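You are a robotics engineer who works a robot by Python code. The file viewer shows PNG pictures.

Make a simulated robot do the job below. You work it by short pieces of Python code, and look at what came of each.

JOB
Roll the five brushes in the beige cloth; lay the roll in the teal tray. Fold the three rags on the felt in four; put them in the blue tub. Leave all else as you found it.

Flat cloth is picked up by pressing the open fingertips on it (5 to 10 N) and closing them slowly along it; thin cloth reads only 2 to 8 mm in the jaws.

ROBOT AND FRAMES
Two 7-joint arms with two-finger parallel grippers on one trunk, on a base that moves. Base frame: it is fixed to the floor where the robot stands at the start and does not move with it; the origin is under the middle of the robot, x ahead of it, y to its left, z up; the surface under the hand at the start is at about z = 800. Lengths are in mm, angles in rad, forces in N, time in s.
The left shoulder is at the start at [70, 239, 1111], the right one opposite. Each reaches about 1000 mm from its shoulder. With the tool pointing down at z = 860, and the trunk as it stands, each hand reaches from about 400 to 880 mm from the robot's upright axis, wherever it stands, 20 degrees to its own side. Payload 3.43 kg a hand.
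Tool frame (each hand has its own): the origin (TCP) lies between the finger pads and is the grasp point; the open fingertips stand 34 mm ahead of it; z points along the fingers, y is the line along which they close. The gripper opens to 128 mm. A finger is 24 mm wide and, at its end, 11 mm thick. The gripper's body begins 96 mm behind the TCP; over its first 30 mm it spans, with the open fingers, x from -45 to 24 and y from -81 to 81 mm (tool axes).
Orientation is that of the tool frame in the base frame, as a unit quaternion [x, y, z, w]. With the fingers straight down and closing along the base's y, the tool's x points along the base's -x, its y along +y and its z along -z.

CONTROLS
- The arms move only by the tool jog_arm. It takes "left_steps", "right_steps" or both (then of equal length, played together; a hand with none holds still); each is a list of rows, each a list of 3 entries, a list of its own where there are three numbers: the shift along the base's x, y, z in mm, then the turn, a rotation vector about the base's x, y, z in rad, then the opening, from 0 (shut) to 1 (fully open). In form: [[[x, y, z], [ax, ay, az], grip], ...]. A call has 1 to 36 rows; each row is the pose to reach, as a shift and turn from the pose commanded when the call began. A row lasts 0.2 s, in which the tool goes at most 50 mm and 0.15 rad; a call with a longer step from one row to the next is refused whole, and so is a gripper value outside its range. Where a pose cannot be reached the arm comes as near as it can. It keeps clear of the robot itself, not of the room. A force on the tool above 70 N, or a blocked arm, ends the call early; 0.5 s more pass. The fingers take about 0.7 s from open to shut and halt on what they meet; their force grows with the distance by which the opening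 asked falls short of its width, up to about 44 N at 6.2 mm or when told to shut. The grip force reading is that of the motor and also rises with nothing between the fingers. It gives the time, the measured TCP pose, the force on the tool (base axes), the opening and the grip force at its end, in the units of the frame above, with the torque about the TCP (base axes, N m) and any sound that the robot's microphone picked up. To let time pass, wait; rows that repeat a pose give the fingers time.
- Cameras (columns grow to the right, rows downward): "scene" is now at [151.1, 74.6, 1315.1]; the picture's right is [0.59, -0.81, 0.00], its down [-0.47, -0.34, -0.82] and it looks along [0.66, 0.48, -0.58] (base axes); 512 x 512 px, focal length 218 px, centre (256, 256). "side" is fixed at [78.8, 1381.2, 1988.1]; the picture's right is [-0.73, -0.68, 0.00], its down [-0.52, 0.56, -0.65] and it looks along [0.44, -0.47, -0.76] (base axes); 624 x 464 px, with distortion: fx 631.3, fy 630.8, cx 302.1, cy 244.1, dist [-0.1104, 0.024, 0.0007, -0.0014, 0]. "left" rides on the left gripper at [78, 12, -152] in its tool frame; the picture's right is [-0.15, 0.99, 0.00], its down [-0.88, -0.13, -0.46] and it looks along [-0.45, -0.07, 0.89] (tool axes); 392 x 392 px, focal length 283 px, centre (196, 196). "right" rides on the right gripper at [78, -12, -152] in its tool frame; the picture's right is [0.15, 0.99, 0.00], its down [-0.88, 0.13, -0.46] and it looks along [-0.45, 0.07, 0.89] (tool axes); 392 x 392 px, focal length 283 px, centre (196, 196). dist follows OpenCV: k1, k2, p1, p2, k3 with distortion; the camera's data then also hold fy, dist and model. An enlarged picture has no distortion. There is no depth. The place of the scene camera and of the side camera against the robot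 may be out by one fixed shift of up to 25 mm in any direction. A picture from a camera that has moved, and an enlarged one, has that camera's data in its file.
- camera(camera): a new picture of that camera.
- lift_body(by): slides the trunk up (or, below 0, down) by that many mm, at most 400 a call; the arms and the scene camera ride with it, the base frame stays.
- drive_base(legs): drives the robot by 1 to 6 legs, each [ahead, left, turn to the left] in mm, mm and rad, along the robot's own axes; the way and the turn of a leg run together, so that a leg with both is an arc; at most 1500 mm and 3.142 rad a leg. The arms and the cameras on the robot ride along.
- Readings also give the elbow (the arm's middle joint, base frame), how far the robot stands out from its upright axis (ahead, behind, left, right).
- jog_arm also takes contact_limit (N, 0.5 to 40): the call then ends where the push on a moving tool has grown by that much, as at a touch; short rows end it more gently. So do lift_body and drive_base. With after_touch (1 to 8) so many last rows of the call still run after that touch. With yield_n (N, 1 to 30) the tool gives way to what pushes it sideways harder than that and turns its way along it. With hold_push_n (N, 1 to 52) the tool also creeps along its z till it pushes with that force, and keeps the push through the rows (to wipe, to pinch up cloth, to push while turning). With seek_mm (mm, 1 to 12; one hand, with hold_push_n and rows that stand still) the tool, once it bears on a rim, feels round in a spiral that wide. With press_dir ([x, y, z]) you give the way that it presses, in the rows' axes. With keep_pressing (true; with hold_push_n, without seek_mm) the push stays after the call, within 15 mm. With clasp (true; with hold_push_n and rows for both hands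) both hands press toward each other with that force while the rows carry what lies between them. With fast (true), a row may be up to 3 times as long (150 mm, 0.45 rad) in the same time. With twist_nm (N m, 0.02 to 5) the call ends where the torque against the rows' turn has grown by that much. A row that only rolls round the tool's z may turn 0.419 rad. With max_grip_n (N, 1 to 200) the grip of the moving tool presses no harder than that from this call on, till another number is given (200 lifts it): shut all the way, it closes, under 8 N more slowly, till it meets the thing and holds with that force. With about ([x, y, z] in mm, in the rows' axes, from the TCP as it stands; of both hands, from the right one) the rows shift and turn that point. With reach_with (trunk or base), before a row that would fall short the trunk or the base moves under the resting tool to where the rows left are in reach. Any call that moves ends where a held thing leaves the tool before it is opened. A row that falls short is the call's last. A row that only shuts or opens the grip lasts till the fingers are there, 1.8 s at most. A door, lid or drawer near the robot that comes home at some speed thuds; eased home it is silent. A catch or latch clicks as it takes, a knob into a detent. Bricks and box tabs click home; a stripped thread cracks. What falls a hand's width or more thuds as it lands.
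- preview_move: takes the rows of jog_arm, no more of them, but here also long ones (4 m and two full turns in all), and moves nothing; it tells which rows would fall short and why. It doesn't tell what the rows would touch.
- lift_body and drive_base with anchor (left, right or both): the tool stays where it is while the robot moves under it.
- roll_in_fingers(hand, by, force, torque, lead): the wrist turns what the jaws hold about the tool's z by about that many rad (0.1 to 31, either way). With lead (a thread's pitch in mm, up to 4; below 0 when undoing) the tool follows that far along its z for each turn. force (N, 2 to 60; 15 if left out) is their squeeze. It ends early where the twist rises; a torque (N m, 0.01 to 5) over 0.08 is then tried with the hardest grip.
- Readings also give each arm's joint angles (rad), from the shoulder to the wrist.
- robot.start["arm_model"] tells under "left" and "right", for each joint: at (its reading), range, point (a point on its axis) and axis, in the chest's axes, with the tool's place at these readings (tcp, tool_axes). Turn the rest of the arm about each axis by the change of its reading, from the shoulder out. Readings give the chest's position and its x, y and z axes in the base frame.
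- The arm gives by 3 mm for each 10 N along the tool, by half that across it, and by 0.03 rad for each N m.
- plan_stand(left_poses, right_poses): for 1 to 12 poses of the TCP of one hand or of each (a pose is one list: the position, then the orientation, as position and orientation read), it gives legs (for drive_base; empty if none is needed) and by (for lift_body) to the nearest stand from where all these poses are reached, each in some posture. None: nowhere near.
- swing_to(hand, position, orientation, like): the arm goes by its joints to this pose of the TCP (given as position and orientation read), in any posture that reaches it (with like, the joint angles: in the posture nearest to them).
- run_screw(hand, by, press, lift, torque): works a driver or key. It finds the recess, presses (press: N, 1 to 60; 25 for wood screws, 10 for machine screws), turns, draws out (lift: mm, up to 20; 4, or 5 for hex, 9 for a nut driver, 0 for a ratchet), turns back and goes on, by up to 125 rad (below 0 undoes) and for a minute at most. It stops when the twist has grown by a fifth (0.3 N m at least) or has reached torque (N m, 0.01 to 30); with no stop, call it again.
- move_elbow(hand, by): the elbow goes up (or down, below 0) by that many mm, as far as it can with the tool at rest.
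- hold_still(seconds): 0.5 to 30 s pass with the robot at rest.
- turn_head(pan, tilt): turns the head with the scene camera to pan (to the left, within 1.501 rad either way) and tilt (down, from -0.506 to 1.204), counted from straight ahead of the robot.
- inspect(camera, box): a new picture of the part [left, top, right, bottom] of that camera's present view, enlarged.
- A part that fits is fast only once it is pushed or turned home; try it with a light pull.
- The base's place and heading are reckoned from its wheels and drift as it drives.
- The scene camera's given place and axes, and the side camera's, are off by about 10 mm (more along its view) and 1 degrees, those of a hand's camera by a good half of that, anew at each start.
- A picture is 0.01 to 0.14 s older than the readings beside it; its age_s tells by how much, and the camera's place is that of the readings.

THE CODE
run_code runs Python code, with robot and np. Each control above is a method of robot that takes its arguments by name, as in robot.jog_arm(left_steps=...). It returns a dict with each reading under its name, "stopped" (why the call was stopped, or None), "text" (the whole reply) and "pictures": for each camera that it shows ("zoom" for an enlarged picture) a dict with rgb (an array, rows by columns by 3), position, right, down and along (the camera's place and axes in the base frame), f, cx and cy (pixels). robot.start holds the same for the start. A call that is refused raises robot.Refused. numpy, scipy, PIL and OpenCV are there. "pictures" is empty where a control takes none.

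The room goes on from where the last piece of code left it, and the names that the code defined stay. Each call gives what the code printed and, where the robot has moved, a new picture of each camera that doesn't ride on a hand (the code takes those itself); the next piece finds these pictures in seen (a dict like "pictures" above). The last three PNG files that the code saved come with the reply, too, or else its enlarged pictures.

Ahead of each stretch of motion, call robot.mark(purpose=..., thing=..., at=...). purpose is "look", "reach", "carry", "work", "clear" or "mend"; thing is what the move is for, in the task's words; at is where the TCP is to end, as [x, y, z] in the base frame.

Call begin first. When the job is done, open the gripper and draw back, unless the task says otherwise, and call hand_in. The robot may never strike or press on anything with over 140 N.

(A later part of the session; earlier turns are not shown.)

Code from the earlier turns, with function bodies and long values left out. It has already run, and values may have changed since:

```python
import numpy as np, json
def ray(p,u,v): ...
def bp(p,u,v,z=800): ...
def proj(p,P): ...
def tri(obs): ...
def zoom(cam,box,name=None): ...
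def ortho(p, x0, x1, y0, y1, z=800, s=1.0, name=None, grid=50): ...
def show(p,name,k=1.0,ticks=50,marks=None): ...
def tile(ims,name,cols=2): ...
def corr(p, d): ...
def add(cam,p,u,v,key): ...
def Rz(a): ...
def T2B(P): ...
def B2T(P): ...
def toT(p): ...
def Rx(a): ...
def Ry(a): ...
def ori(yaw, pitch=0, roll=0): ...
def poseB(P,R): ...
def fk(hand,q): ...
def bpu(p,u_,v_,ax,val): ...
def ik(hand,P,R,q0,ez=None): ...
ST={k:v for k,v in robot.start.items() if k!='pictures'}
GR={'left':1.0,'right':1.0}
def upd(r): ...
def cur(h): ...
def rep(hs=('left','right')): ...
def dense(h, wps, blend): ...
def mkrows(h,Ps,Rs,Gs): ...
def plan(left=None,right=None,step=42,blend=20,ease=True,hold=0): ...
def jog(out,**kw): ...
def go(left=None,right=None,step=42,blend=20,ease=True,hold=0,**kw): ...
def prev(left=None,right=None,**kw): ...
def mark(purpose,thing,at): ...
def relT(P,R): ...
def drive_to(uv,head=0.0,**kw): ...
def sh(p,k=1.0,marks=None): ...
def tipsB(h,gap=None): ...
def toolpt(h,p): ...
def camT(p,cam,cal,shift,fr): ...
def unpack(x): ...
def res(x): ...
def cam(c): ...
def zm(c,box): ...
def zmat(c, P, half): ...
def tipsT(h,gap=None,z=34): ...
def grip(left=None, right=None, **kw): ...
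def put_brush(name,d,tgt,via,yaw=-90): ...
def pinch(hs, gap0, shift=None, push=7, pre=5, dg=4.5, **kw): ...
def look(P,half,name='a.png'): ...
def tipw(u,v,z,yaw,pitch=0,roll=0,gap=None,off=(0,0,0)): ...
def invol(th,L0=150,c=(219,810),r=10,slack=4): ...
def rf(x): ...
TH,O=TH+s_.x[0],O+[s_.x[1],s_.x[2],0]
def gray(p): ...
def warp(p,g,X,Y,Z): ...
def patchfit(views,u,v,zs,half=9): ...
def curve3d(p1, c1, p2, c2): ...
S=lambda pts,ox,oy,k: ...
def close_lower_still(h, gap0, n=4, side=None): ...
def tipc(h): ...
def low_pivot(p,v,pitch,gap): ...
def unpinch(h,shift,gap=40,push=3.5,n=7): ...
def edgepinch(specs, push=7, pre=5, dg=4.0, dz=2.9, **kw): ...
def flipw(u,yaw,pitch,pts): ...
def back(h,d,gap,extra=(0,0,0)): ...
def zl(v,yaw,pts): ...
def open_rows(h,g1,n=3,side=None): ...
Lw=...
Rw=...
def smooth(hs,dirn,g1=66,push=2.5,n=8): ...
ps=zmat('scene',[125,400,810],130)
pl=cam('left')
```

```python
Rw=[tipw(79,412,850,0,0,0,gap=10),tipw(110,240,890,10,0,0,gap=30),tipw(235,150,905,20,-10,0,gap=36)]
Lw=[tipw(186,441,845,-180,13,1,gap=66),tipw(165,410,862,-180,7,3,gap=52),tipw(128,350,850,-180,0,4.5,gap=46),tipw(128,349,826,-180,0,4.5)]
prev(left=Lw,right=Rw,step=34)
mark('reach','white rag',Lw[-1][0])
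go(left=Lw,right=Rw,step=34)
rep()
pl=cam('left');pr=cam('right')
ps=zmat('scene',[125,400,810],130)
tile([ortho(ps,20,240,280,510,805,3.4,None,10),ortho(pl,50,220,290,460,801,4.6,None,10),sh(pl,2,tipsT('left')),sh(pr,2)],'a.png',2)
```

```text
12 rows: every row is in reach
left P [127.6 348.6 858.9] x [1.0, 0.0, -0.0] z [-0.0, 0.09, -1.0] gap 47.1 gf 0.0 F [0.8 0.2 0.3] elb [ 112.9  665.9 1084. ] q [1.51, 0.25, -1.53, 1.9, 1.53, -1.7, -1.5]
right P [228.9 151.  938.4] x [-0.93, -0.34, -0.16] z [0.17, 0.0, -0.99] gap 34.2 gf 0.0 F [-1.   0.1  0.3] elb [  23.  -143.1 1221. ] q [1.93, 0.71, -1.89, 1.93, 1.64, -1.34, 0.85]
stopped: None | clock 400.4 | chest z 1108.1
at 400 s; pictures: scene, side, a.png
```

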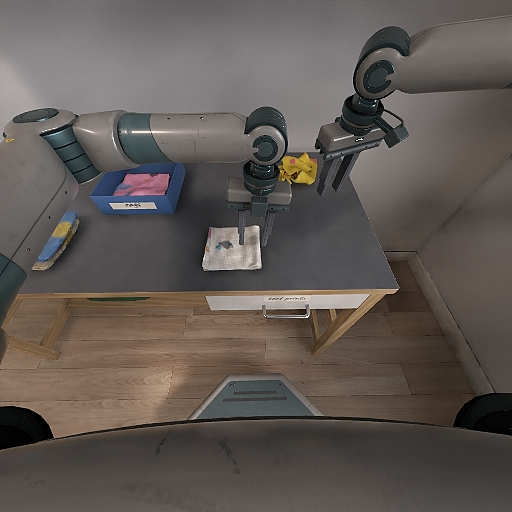

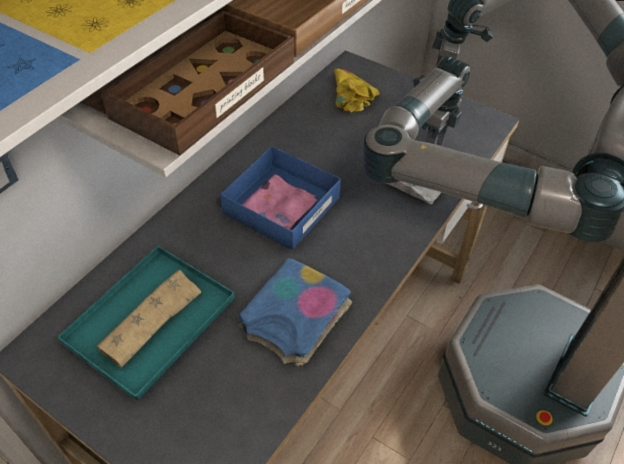

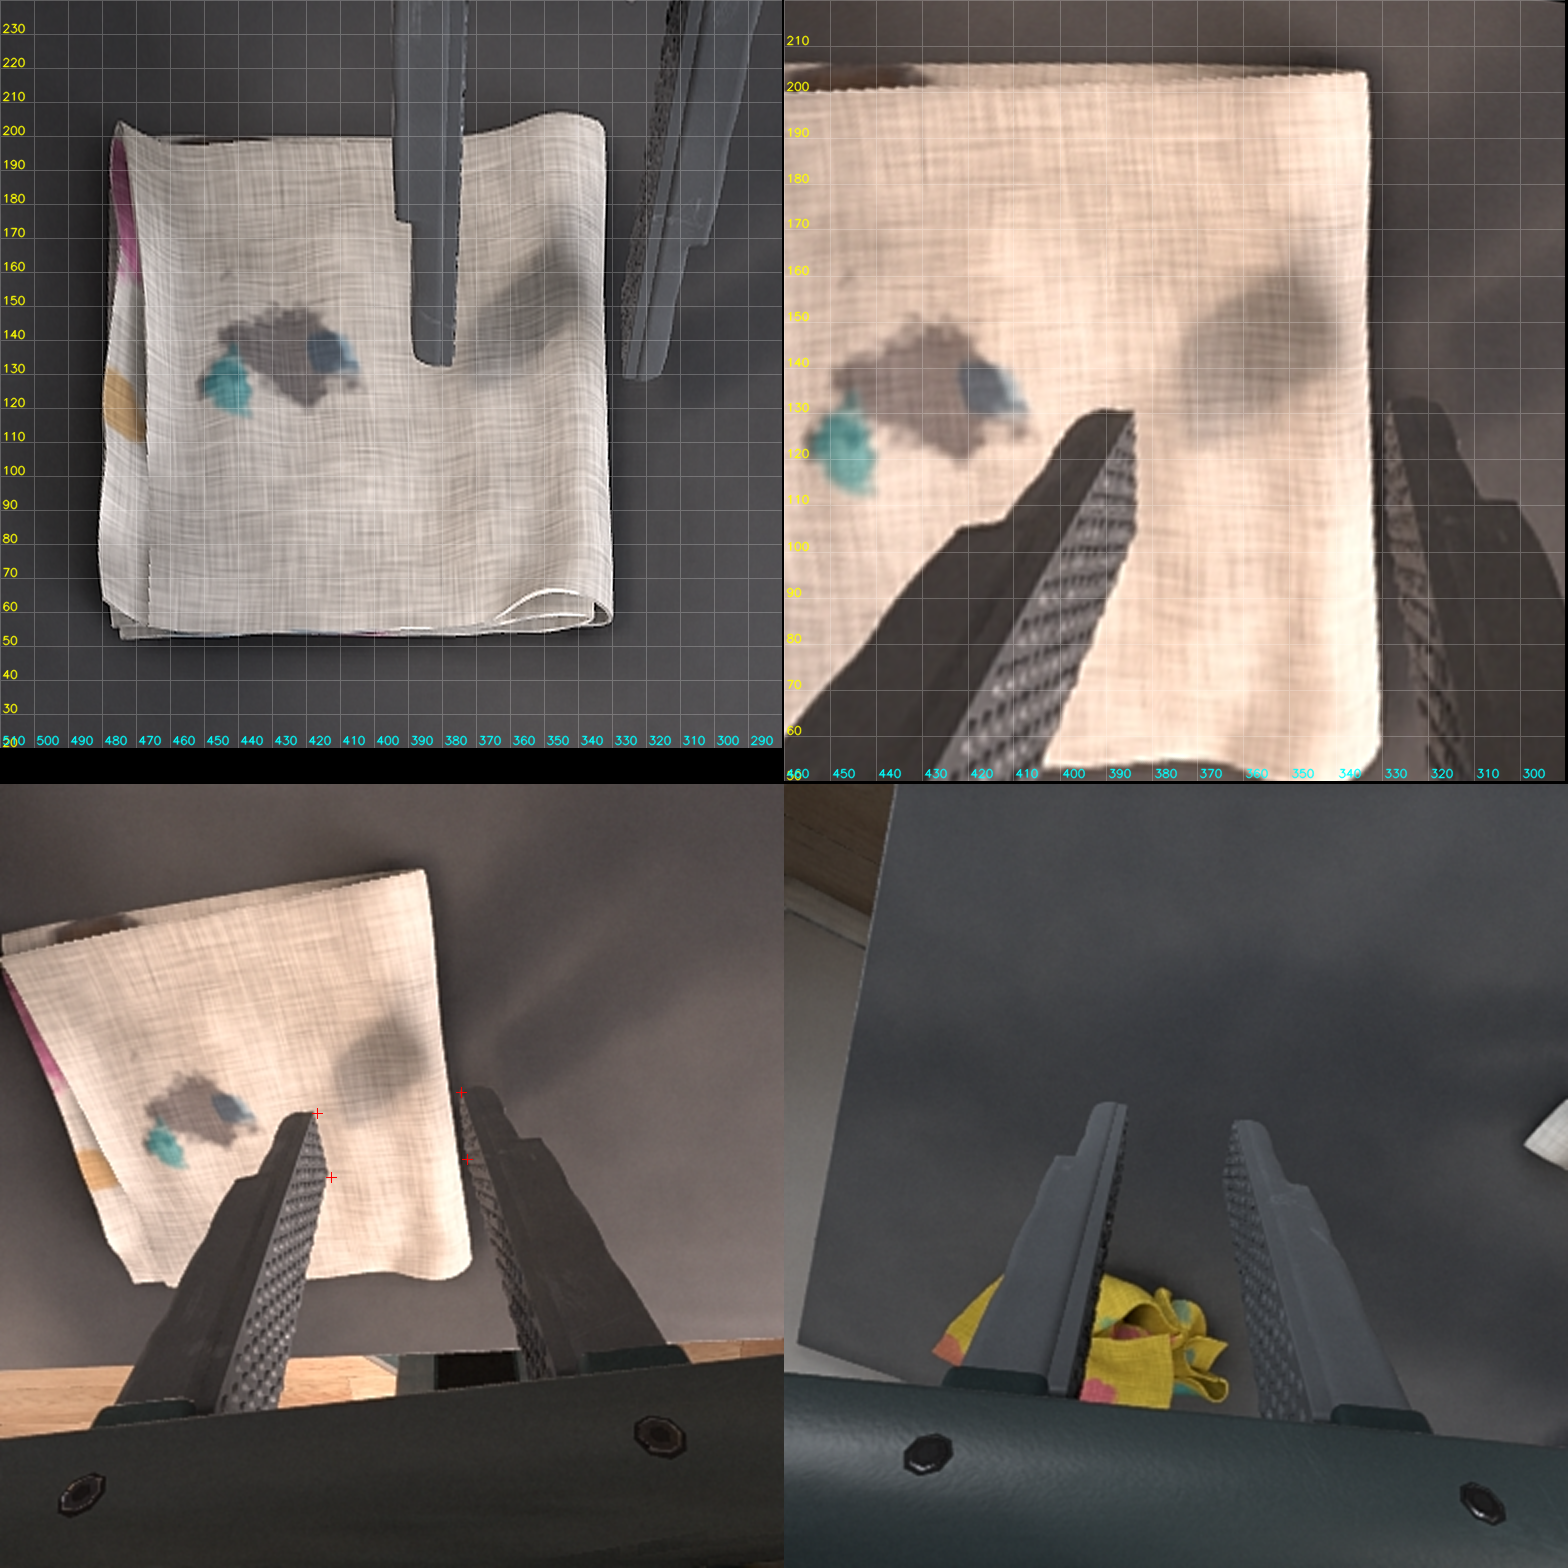

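```python
w=tipw(128,351.5,806,-180,0,4.5,gap=47)
mark('work','white rag',w[0])
go(left=[w],step=12)
edgepinch({'left':(-1,47)},push=7,pre=4,dz=4.2,max_grip_n=200)
rep(['left'])
pl=cam('left')
ps=zmat('scene',[125,400,810],130)
tile([ortho(ps,20,240,280,510,805,3.4,None,10),sh(zmat('left',tipc('left'),50),2)],'a.png',2)
```

```text
left P [128.2 357.8 837. ] x [1.0, -0.0, 0.0] z [0.0, 0.3, -0.95] gap 6.5 gf 12.5 F [ 1.7 -8.3  7.9] elb [ 118.5  625.5 1088. ] q [1.53, 0.16, -1.64, 1.81, 1.54, -1.81, -1.49]
stopped: None | clock 405.5 | chest z 1105.8
at 406 s; pictures: scene, side, a.png
```

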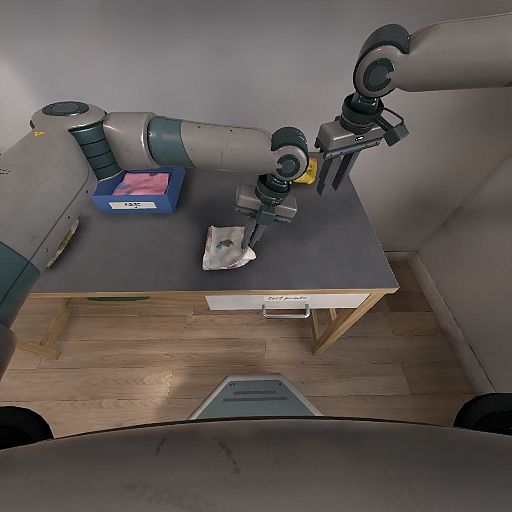

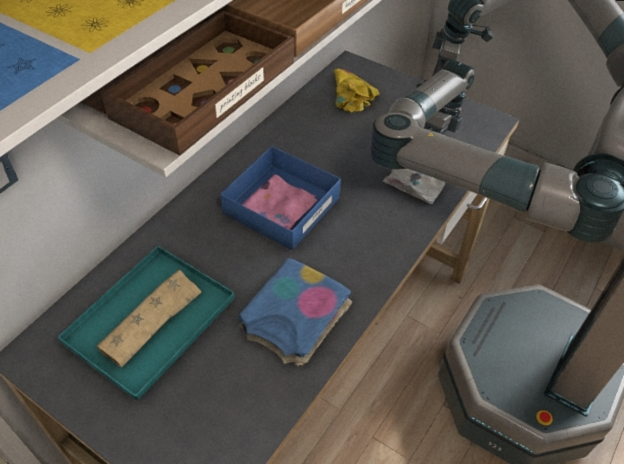

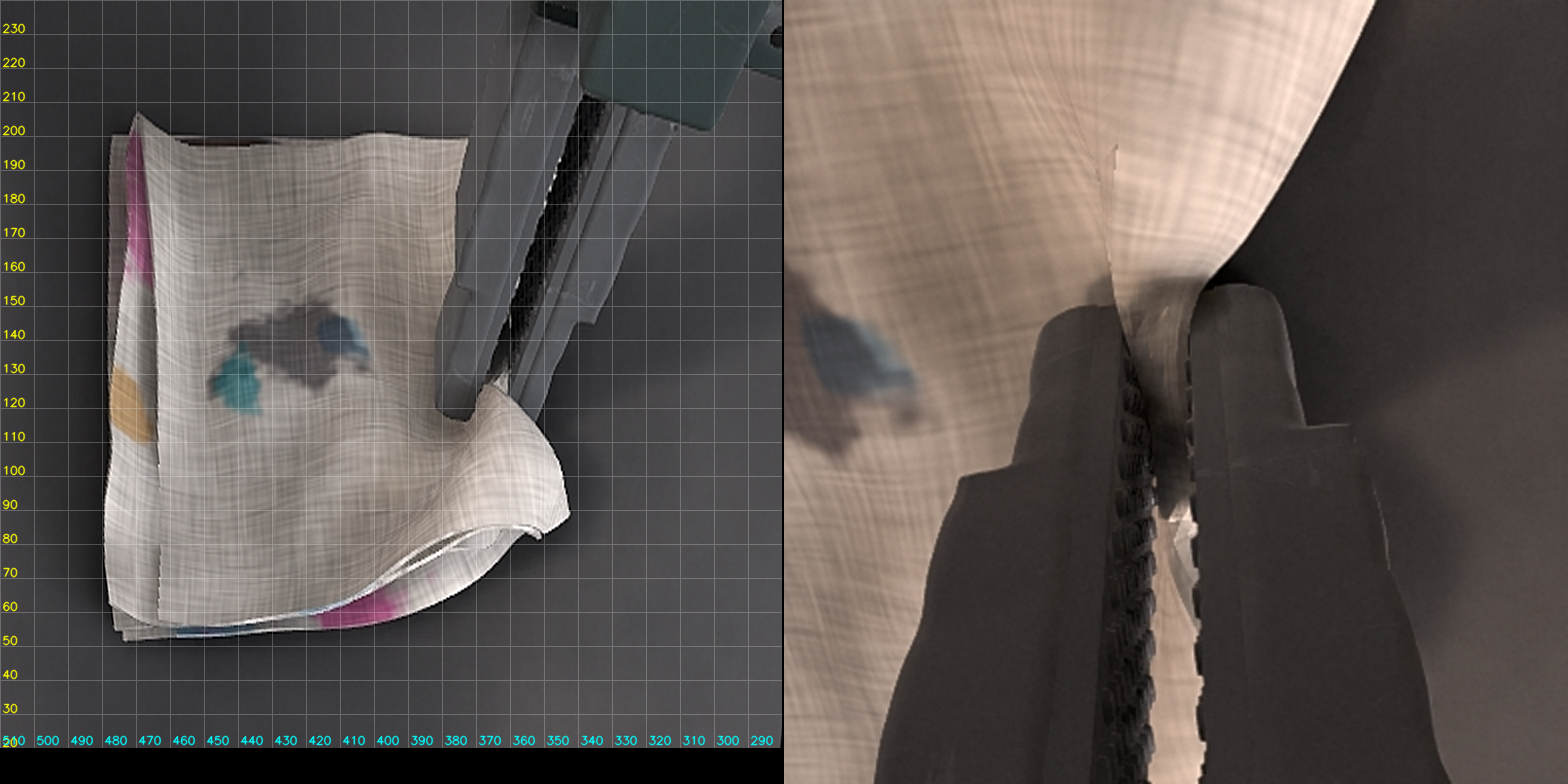

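```python
Lw=[tipw(129,382,850,-180,0,14,gap=0),tipw(137,430,930,-180,0,6),tipw(185,545,990,-180,0,-18)]
mark('carry','white rag',[375,750,860])
go(left=Lw,step=30)
rep(['left'])
pl=cam('left');P=tipc('left')+[0,0,-55]
p1=zmat('scene',P,110);p2=zmat('side',P,110);pt=zmat('scene',[375,700,840],150)
tile([sh(p1,1.5),sh(p2,1.3),sh(pl,2),ortho(pt,240,510,570,840,872,2.8,None,10)],'a.png',2)
```

```text
left P [ 184.8  561.1 1018.8] x [1.0, -0.0, -0.0] z [-0.0, -0.29, -0.96] gap 3.4 gf 44.2 F [ 1.1  0.3 -0.3] elb [ -10.2  893.6 1156. ] q [1.7, 0.86, -1.37, 1.88, 1.9, -1.57, -2.08]
stopped: None | clock 408.8 | chest z 1108.5
at 409 s; pictures: scene, side, a.png
```

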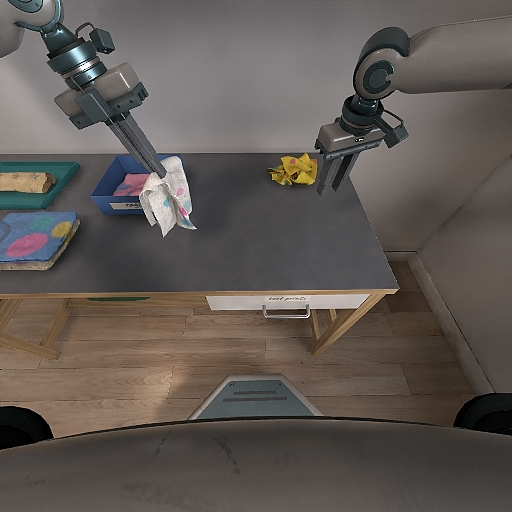

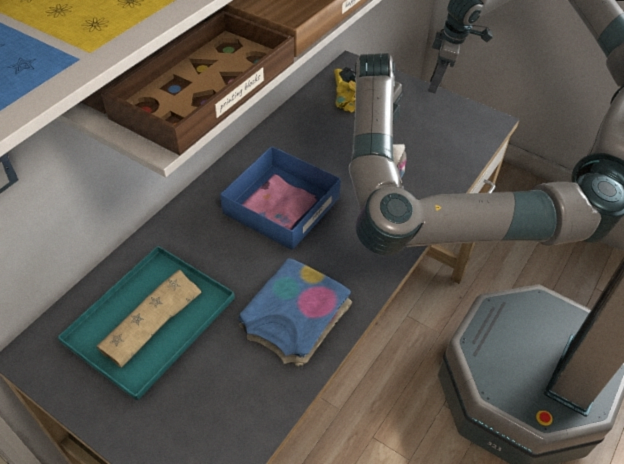

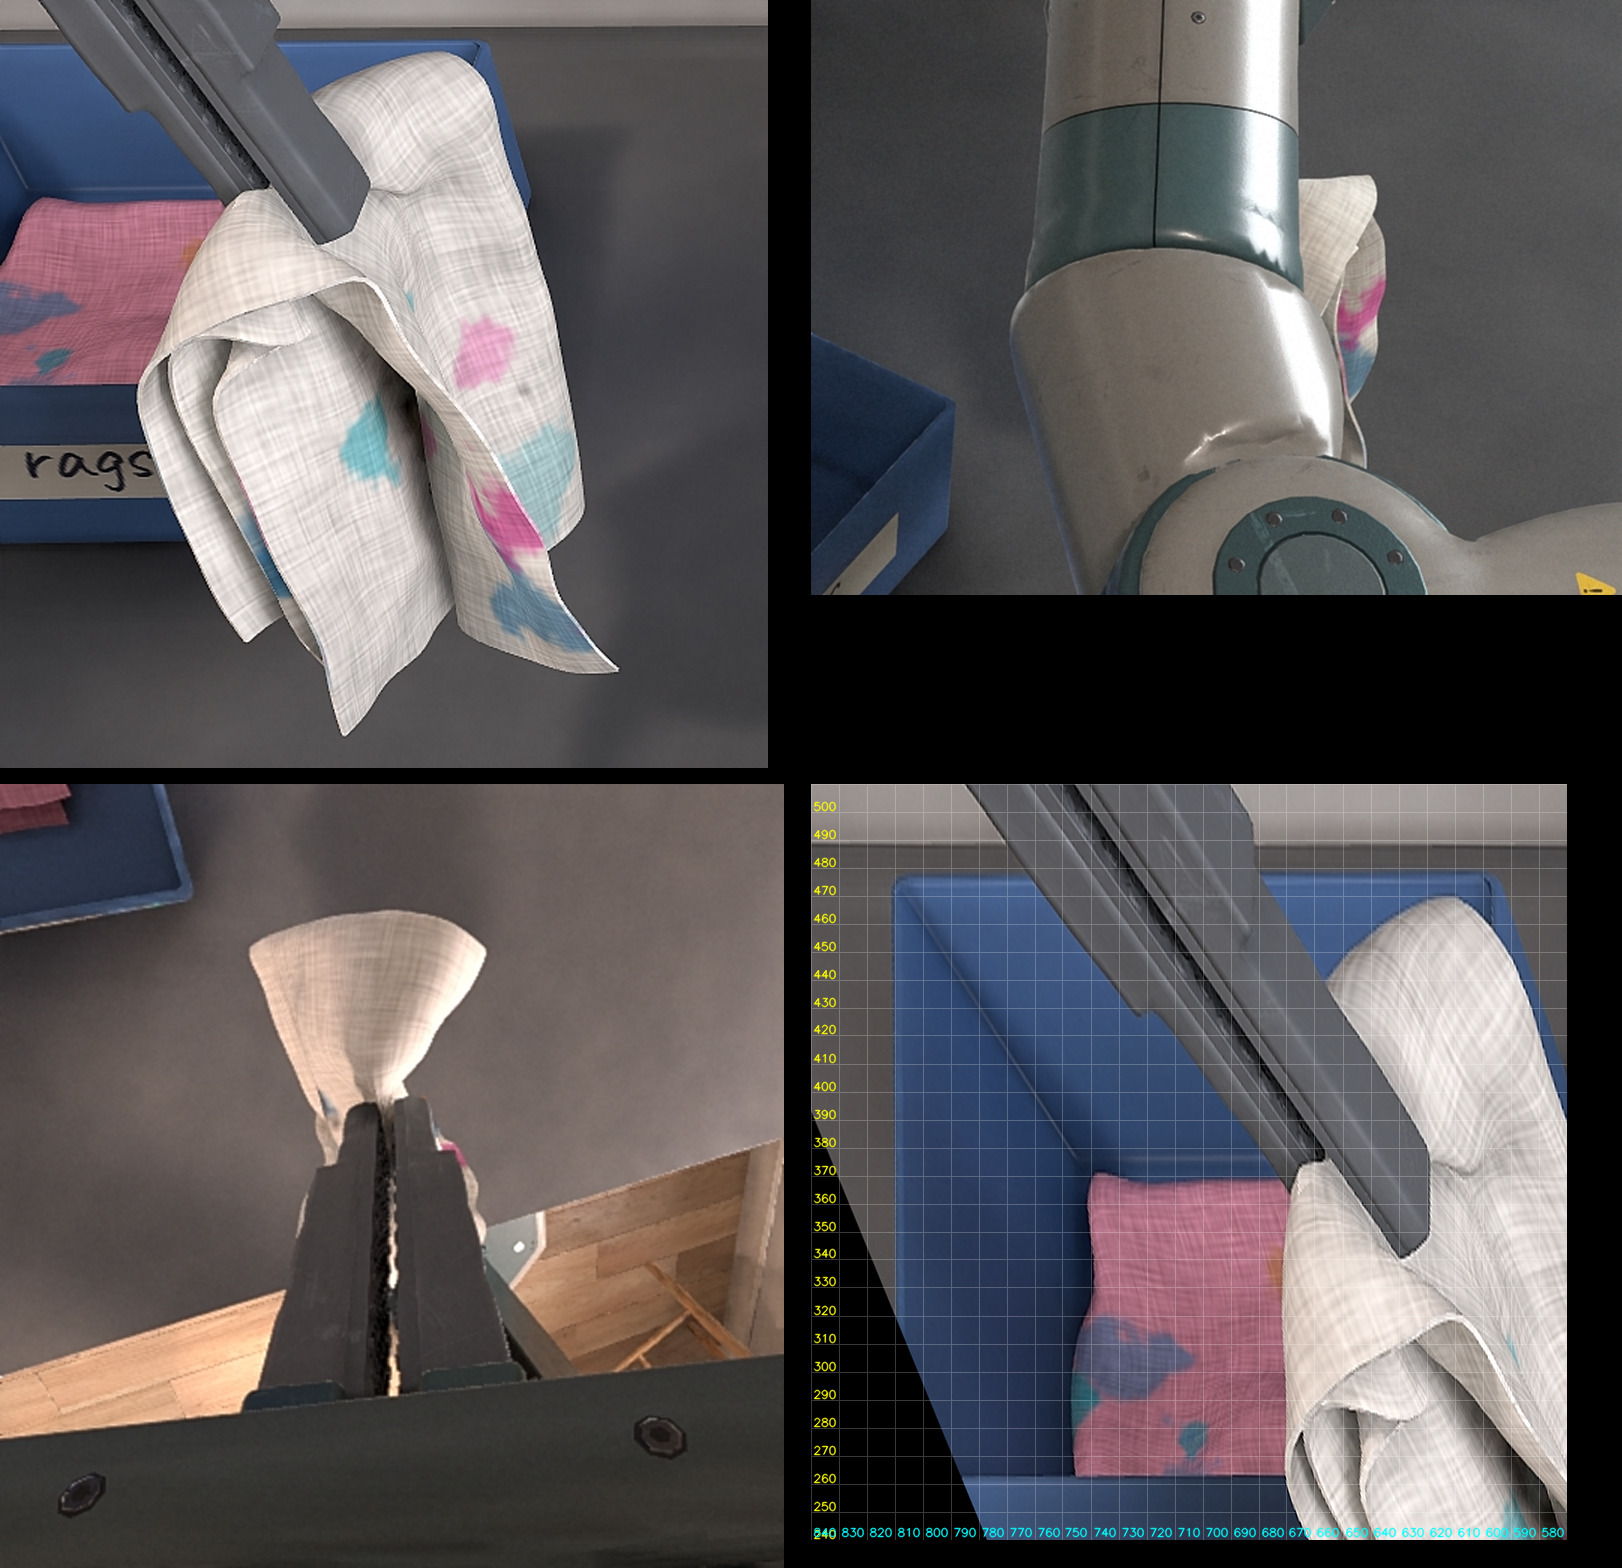

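```python
Lw=[tipw(220,560,1003,-180,0,-34,gap=0),tipw(300,570,1008,-180,0,-48),tipw(372,576,1004,-180,0,-48),tipw(375,612,975,-180,0,-44),tipw(375,665,920,-180,0,-34),tipw(375,718,870,-179,0,-25),tipw(375,745,848,-178,0,-21)]
prev(left=Lw,step=28)
mark('carry','white rag',Lw[-1][0])
go(left=Lw,step=28)
rep(['left'])
pl=cam('left');P=[375,698,820]
tile([sh(zmat('scene',P,140),1.5),sh(zmat('side',P,140),1.3),sh(pl,2),ortho(pl,255,495,580,820,815,3.2,None,20)],'a.png',2)
```

```text
18 rows: every row is in reach
left P [374.8 755.7 879.5] x [1.0, 0.04, -0.01] z [0.01, -0.36, -0.93] gap 3.4 gf 43.8 F [ 1.   1.1 -0.1] elb [  30.4  850.5 1089. ] q [1.5, 0.72, -1.41, 0.87, 1.82, -1.57, -2.97]
stopped: None | clock 414.7 | chest z 1107.6
at 415 s; pictures: scene, side, a.png
```

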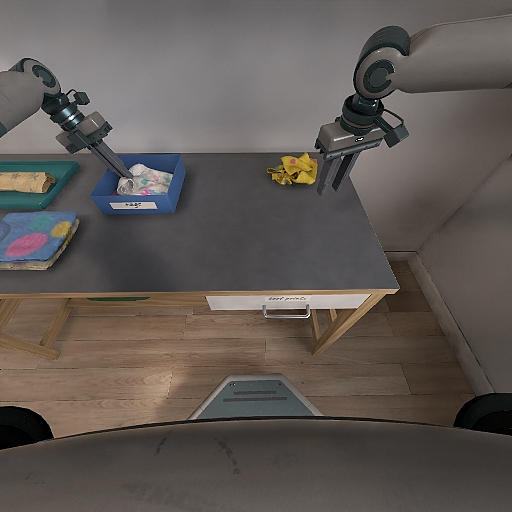

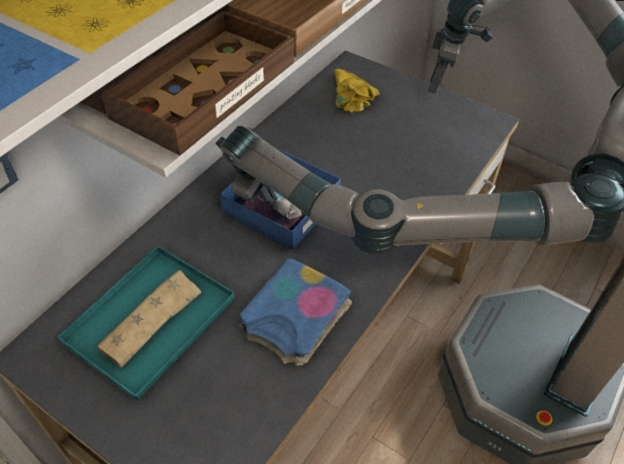

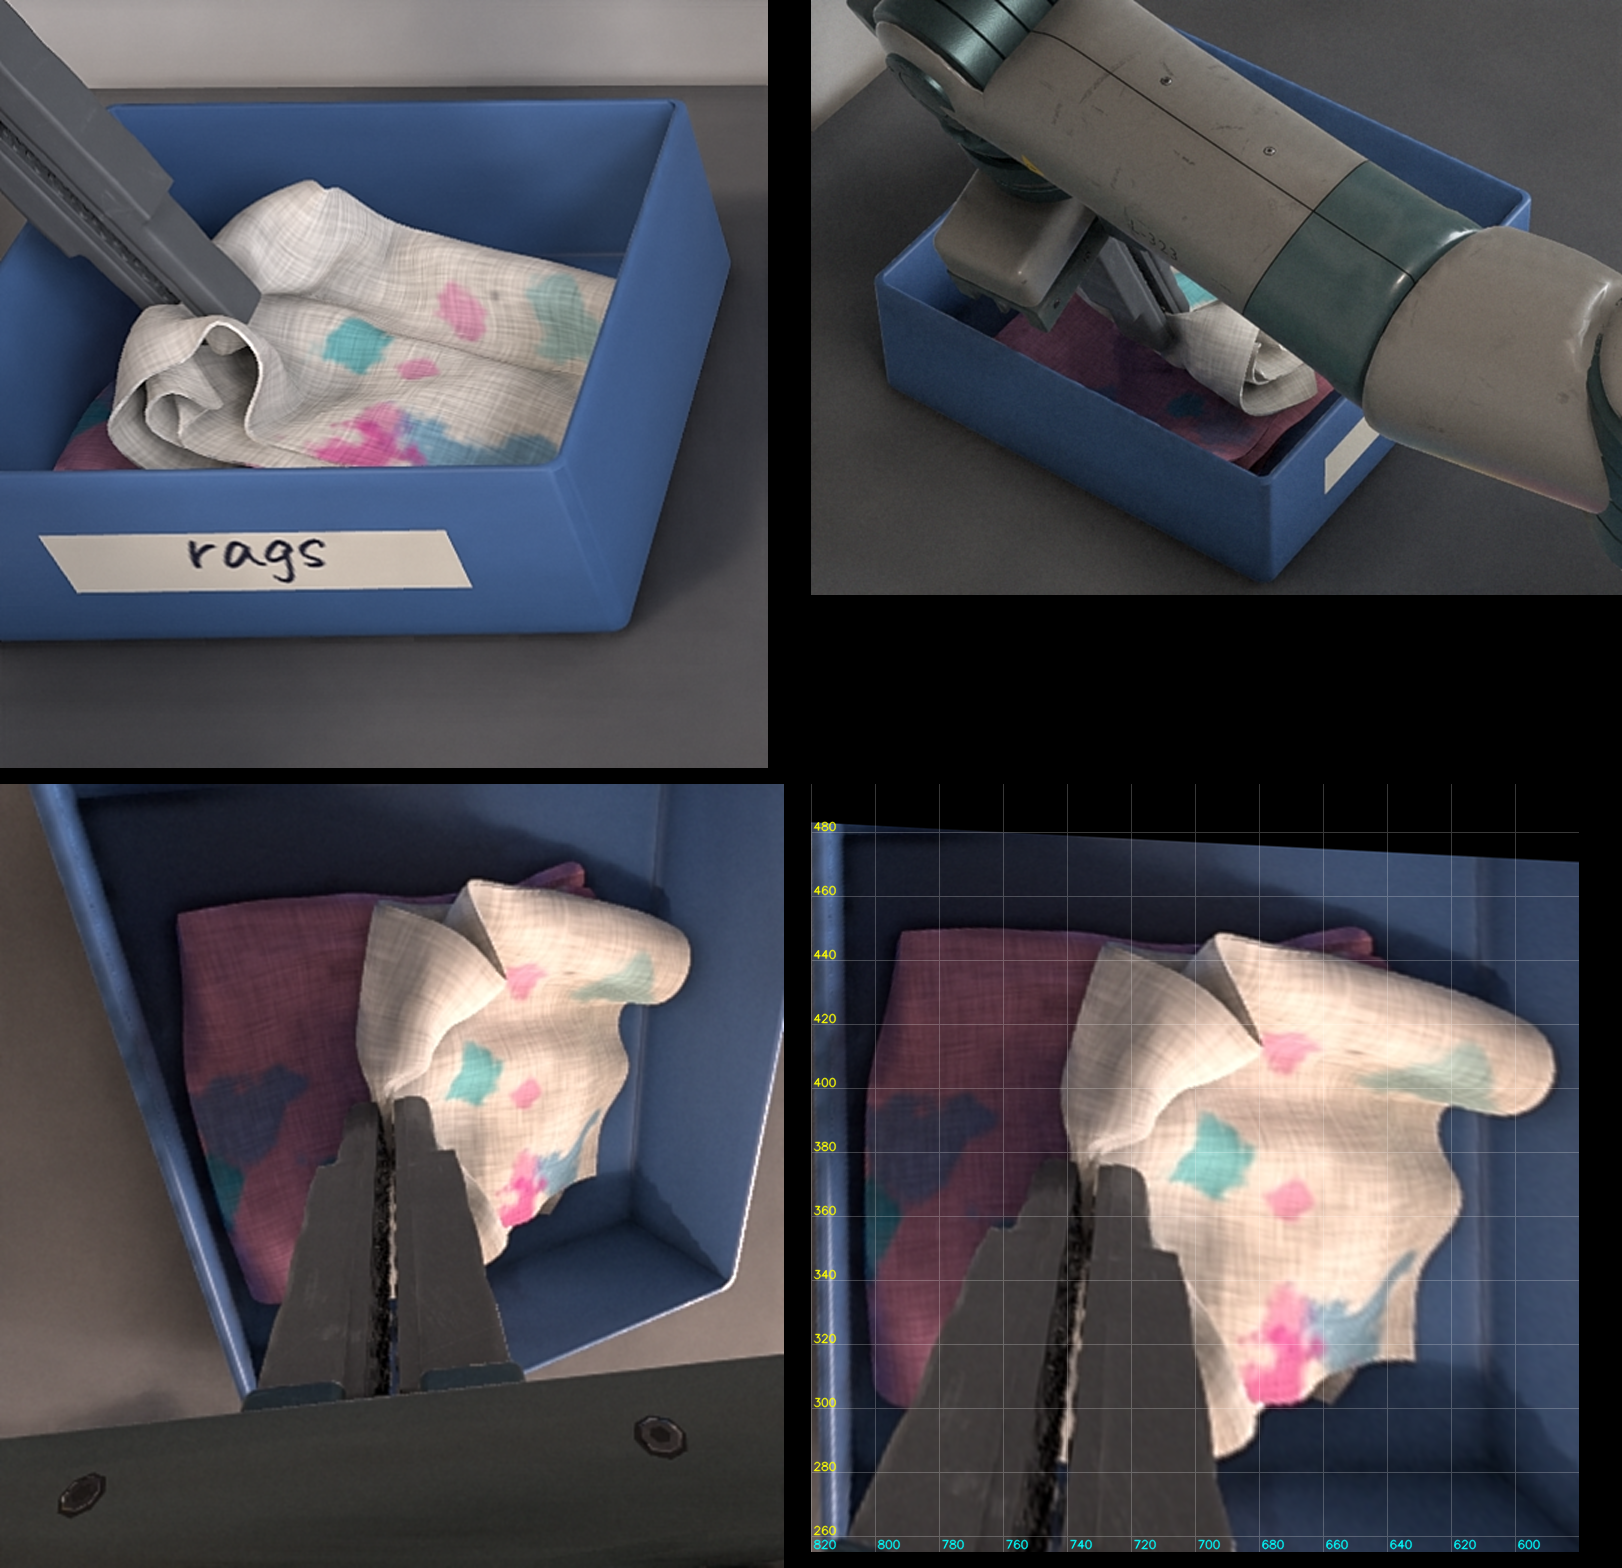

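```python
Lw=[tipw(375,764,838,-177,0,-15,gap=0),tipw(375,771,828,-176,0,-12)]
mark('carry','white rag',Lw[-1][0])
go(left=Lw,step=10)
rep(['left'])
pl=cam('left');P=[375,698,820]
tile([sh(zmat('scene',P,140),1.5),sh(zmat('side',P,140),1.3),sh(pl,2),ortho(pl,255,495,580,820,815,3.2,None,20)],'a.png',2)
```

```text
left P [375.4 777.3 861.7] x [1.0, 0.06, -0.02] z [-0.0, -0.21, -0.98] gap 3.4 gf 43.8 F [1.  0.1 1. ] elb [  33.1  848.1 1096. ] q [1.53, 0.72, -1.51, 0.89, 1.73, -1.54, -2.92]
stopped: None | clock 416.5 | chest z 1107.1
at 417 s; pictures: scene, side, a.png
```

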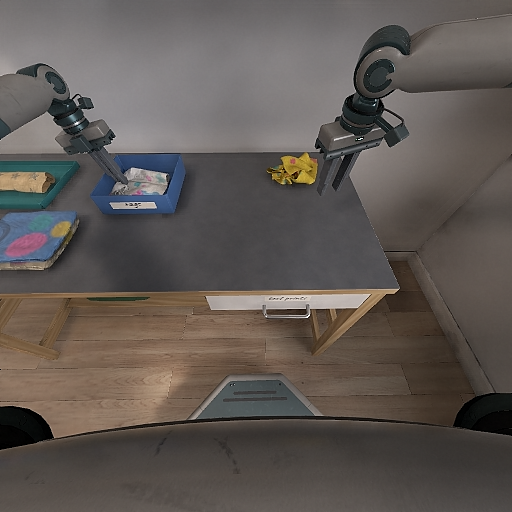

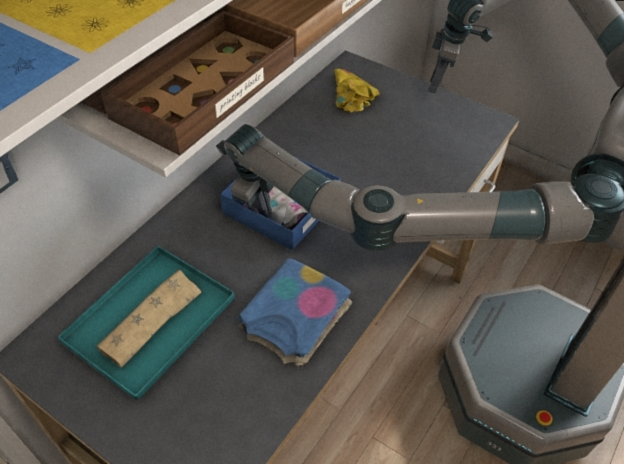

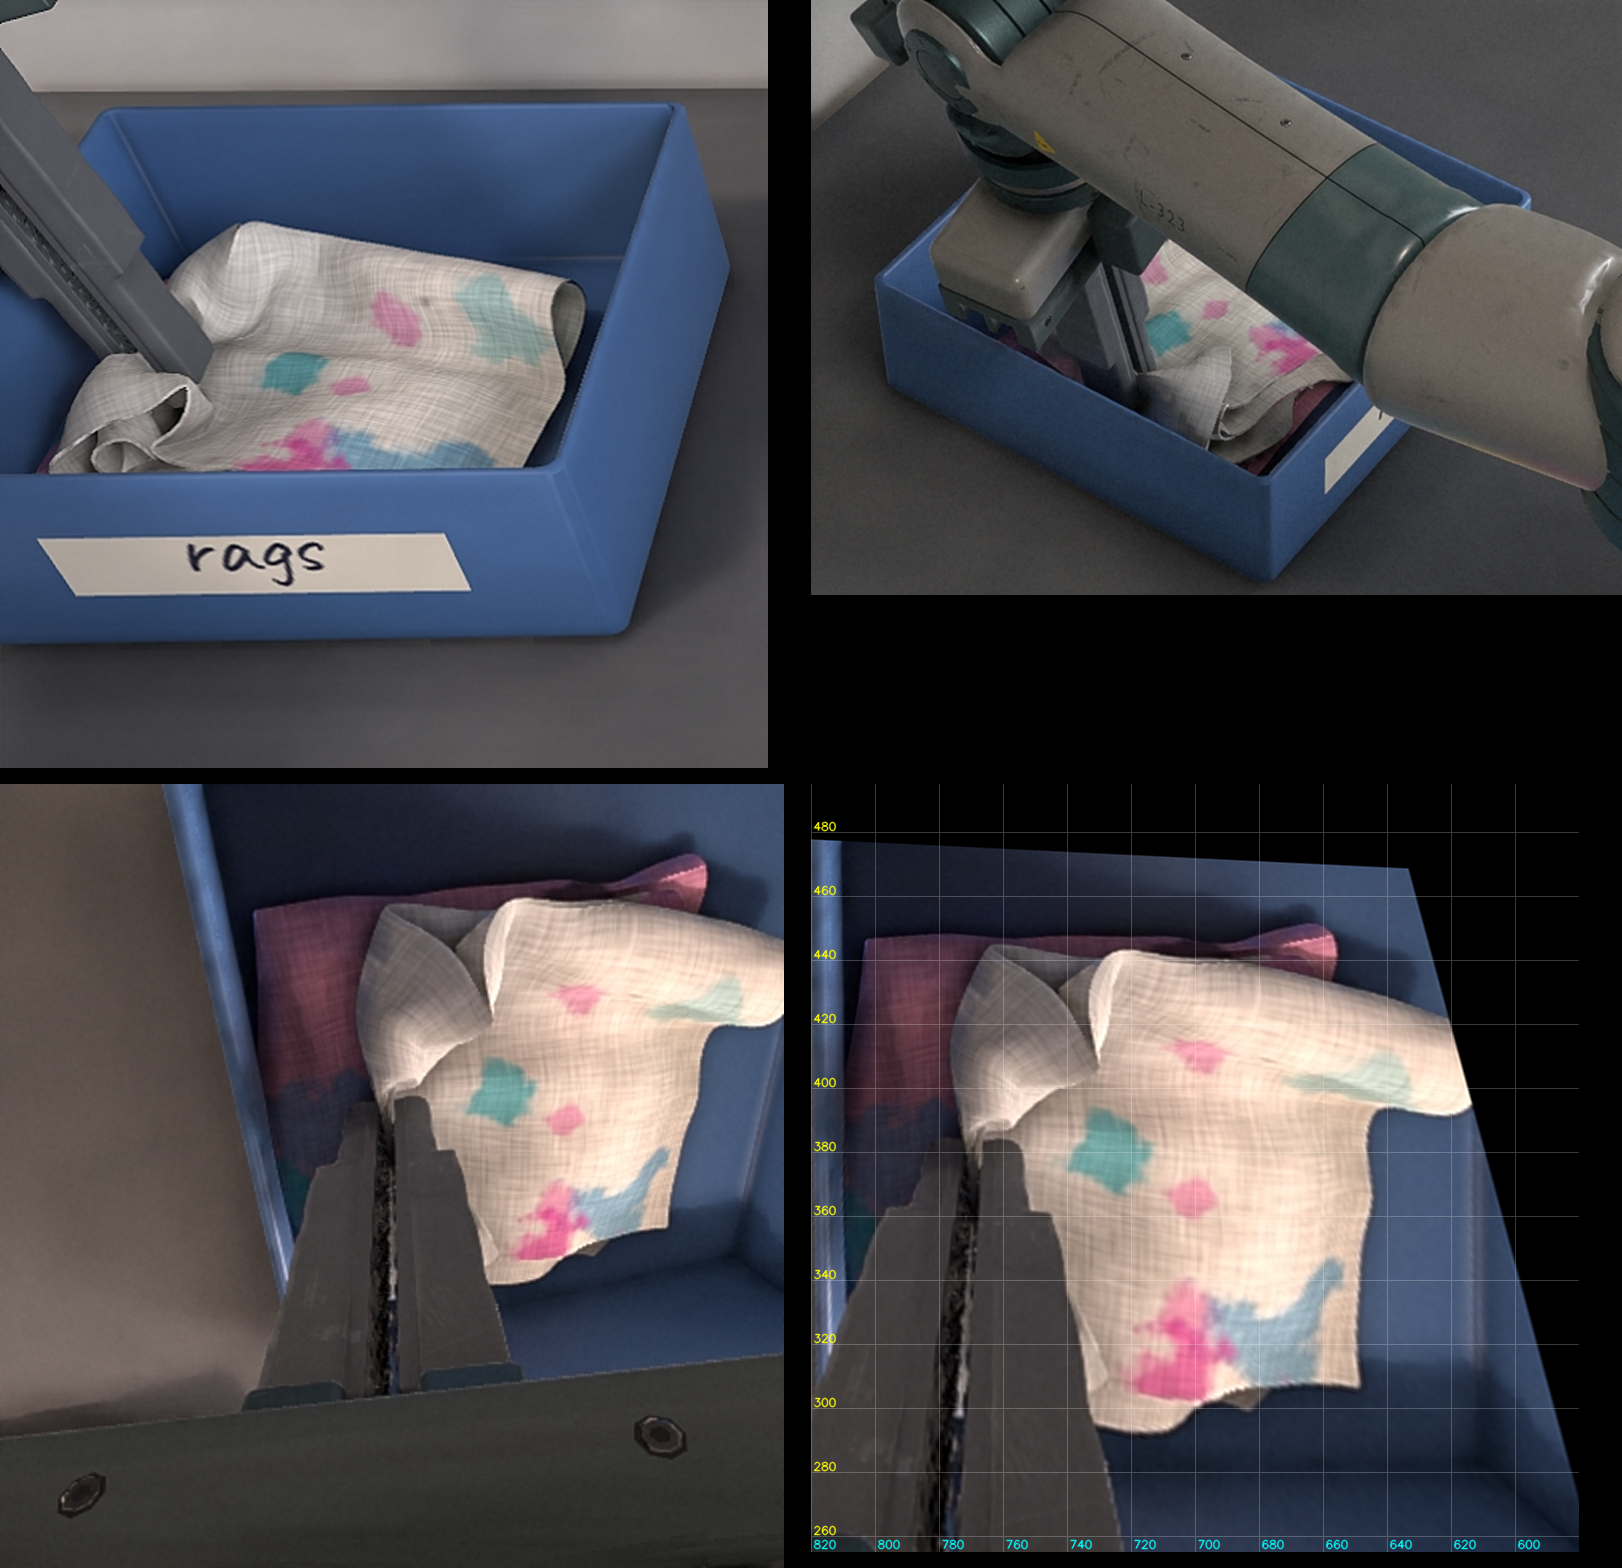

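```python
mark('clear','white rag',[375,745,945])
jog({'left_steps':open_rows('left',22,n=2)})
Lw=[tipw(375,762,860,-174,0,-10,gap=22),tipw(375,740,910,-168,0,-8,gap=24)]
go(left=Lw,step=26,blend=8)
rep(['left'])
pl=cam('left');P=[375,698,820]
tile([sh(zmat('scene',P,140),1.5),sh(zmat('side',P,140),1.3),sh(pl,2),ortho(pl,255,495,580,820,820,3.2,None,20)],'a.png',2)
```

```text
left P [375.1 744.3 943.7] x [0.98, 0.21, -0.03] z [-0.0, -0.14, -0.99] gap 22.4 gf 0.0 F [ 1.1  0.5 -0.7] elb [  40.5  837.8 1137. ] q [1.65, 0.69, -1.5, 0.97, 1.68, -1.66, -2.64]
stopped: None | clock 419.2 | chest z 1107.1
at 419 s; pictures: scene, side, a.png
```

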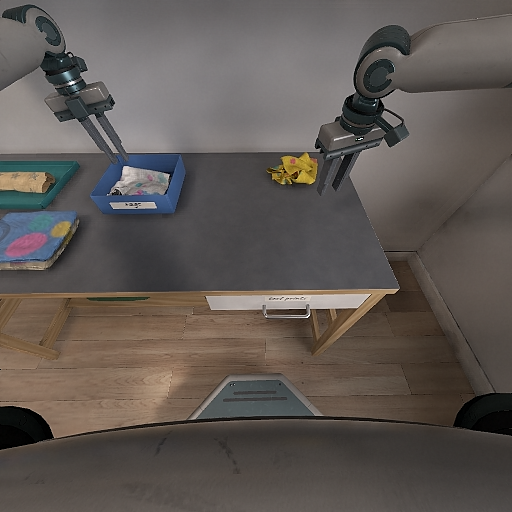

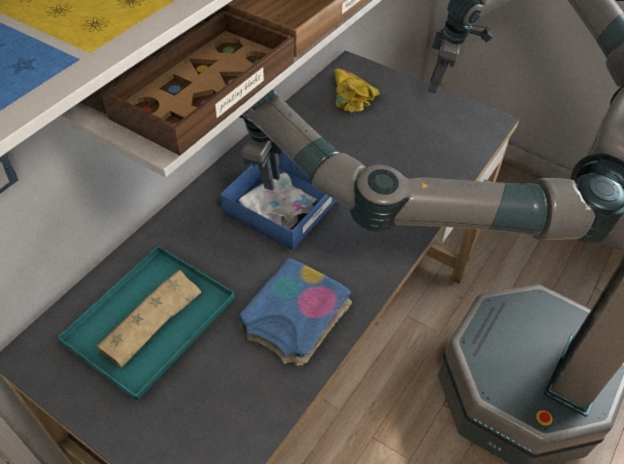

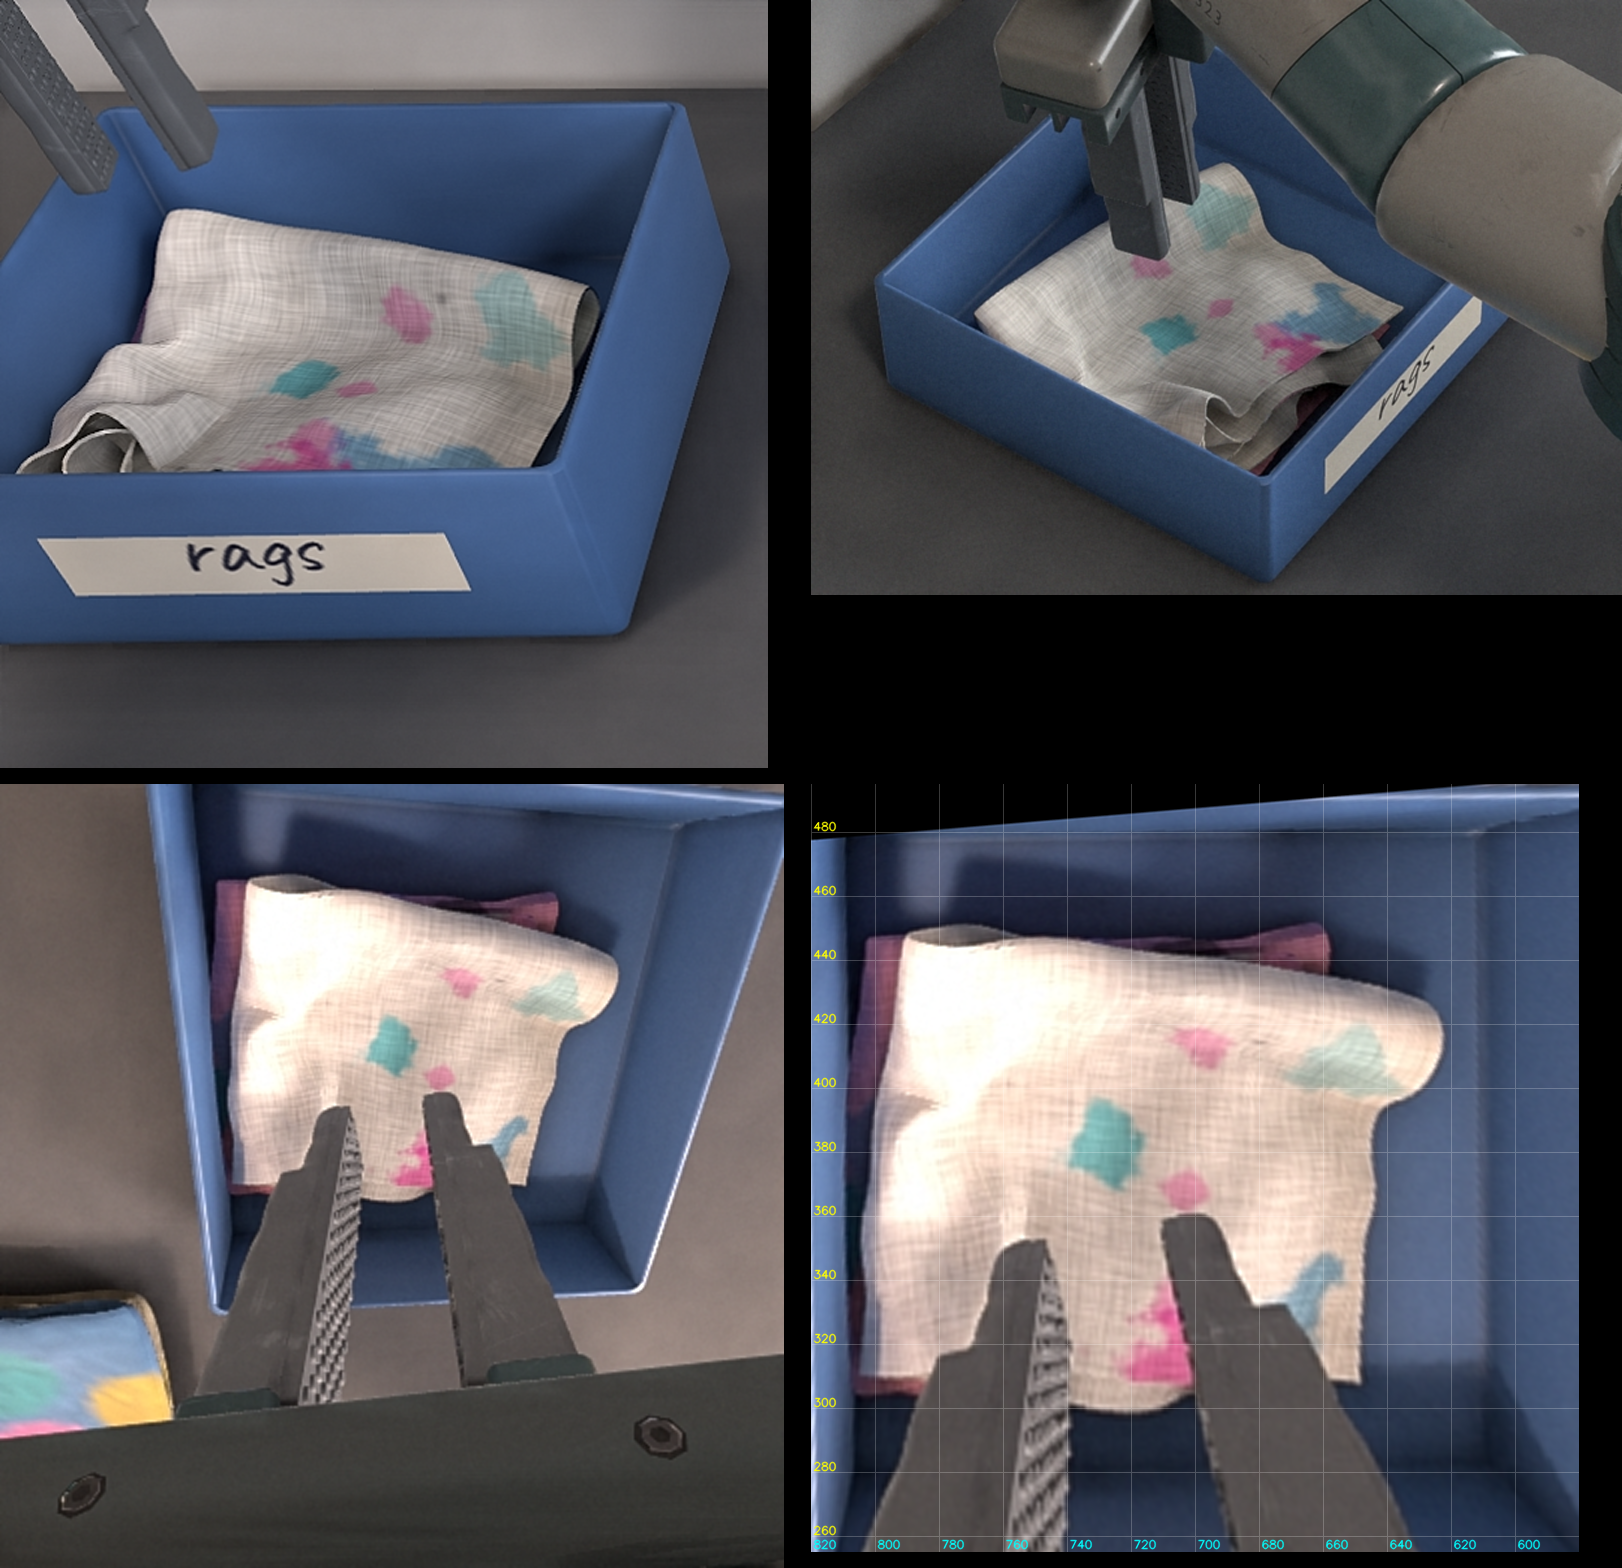

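```python
q1=zmat('side',[320,700,825],75);q2=zmat('left',[330,680,820],60);q3=zmat('scene',[400,660,825],70);q4=zmat('side',[420,670,825],70)
tile([sh(q1,1.3),sh(q2,2),sh(q3,1.5),sh(q4,1.3)],'a.png',2)
```

```text
at 419 s; pictures: a.png
```

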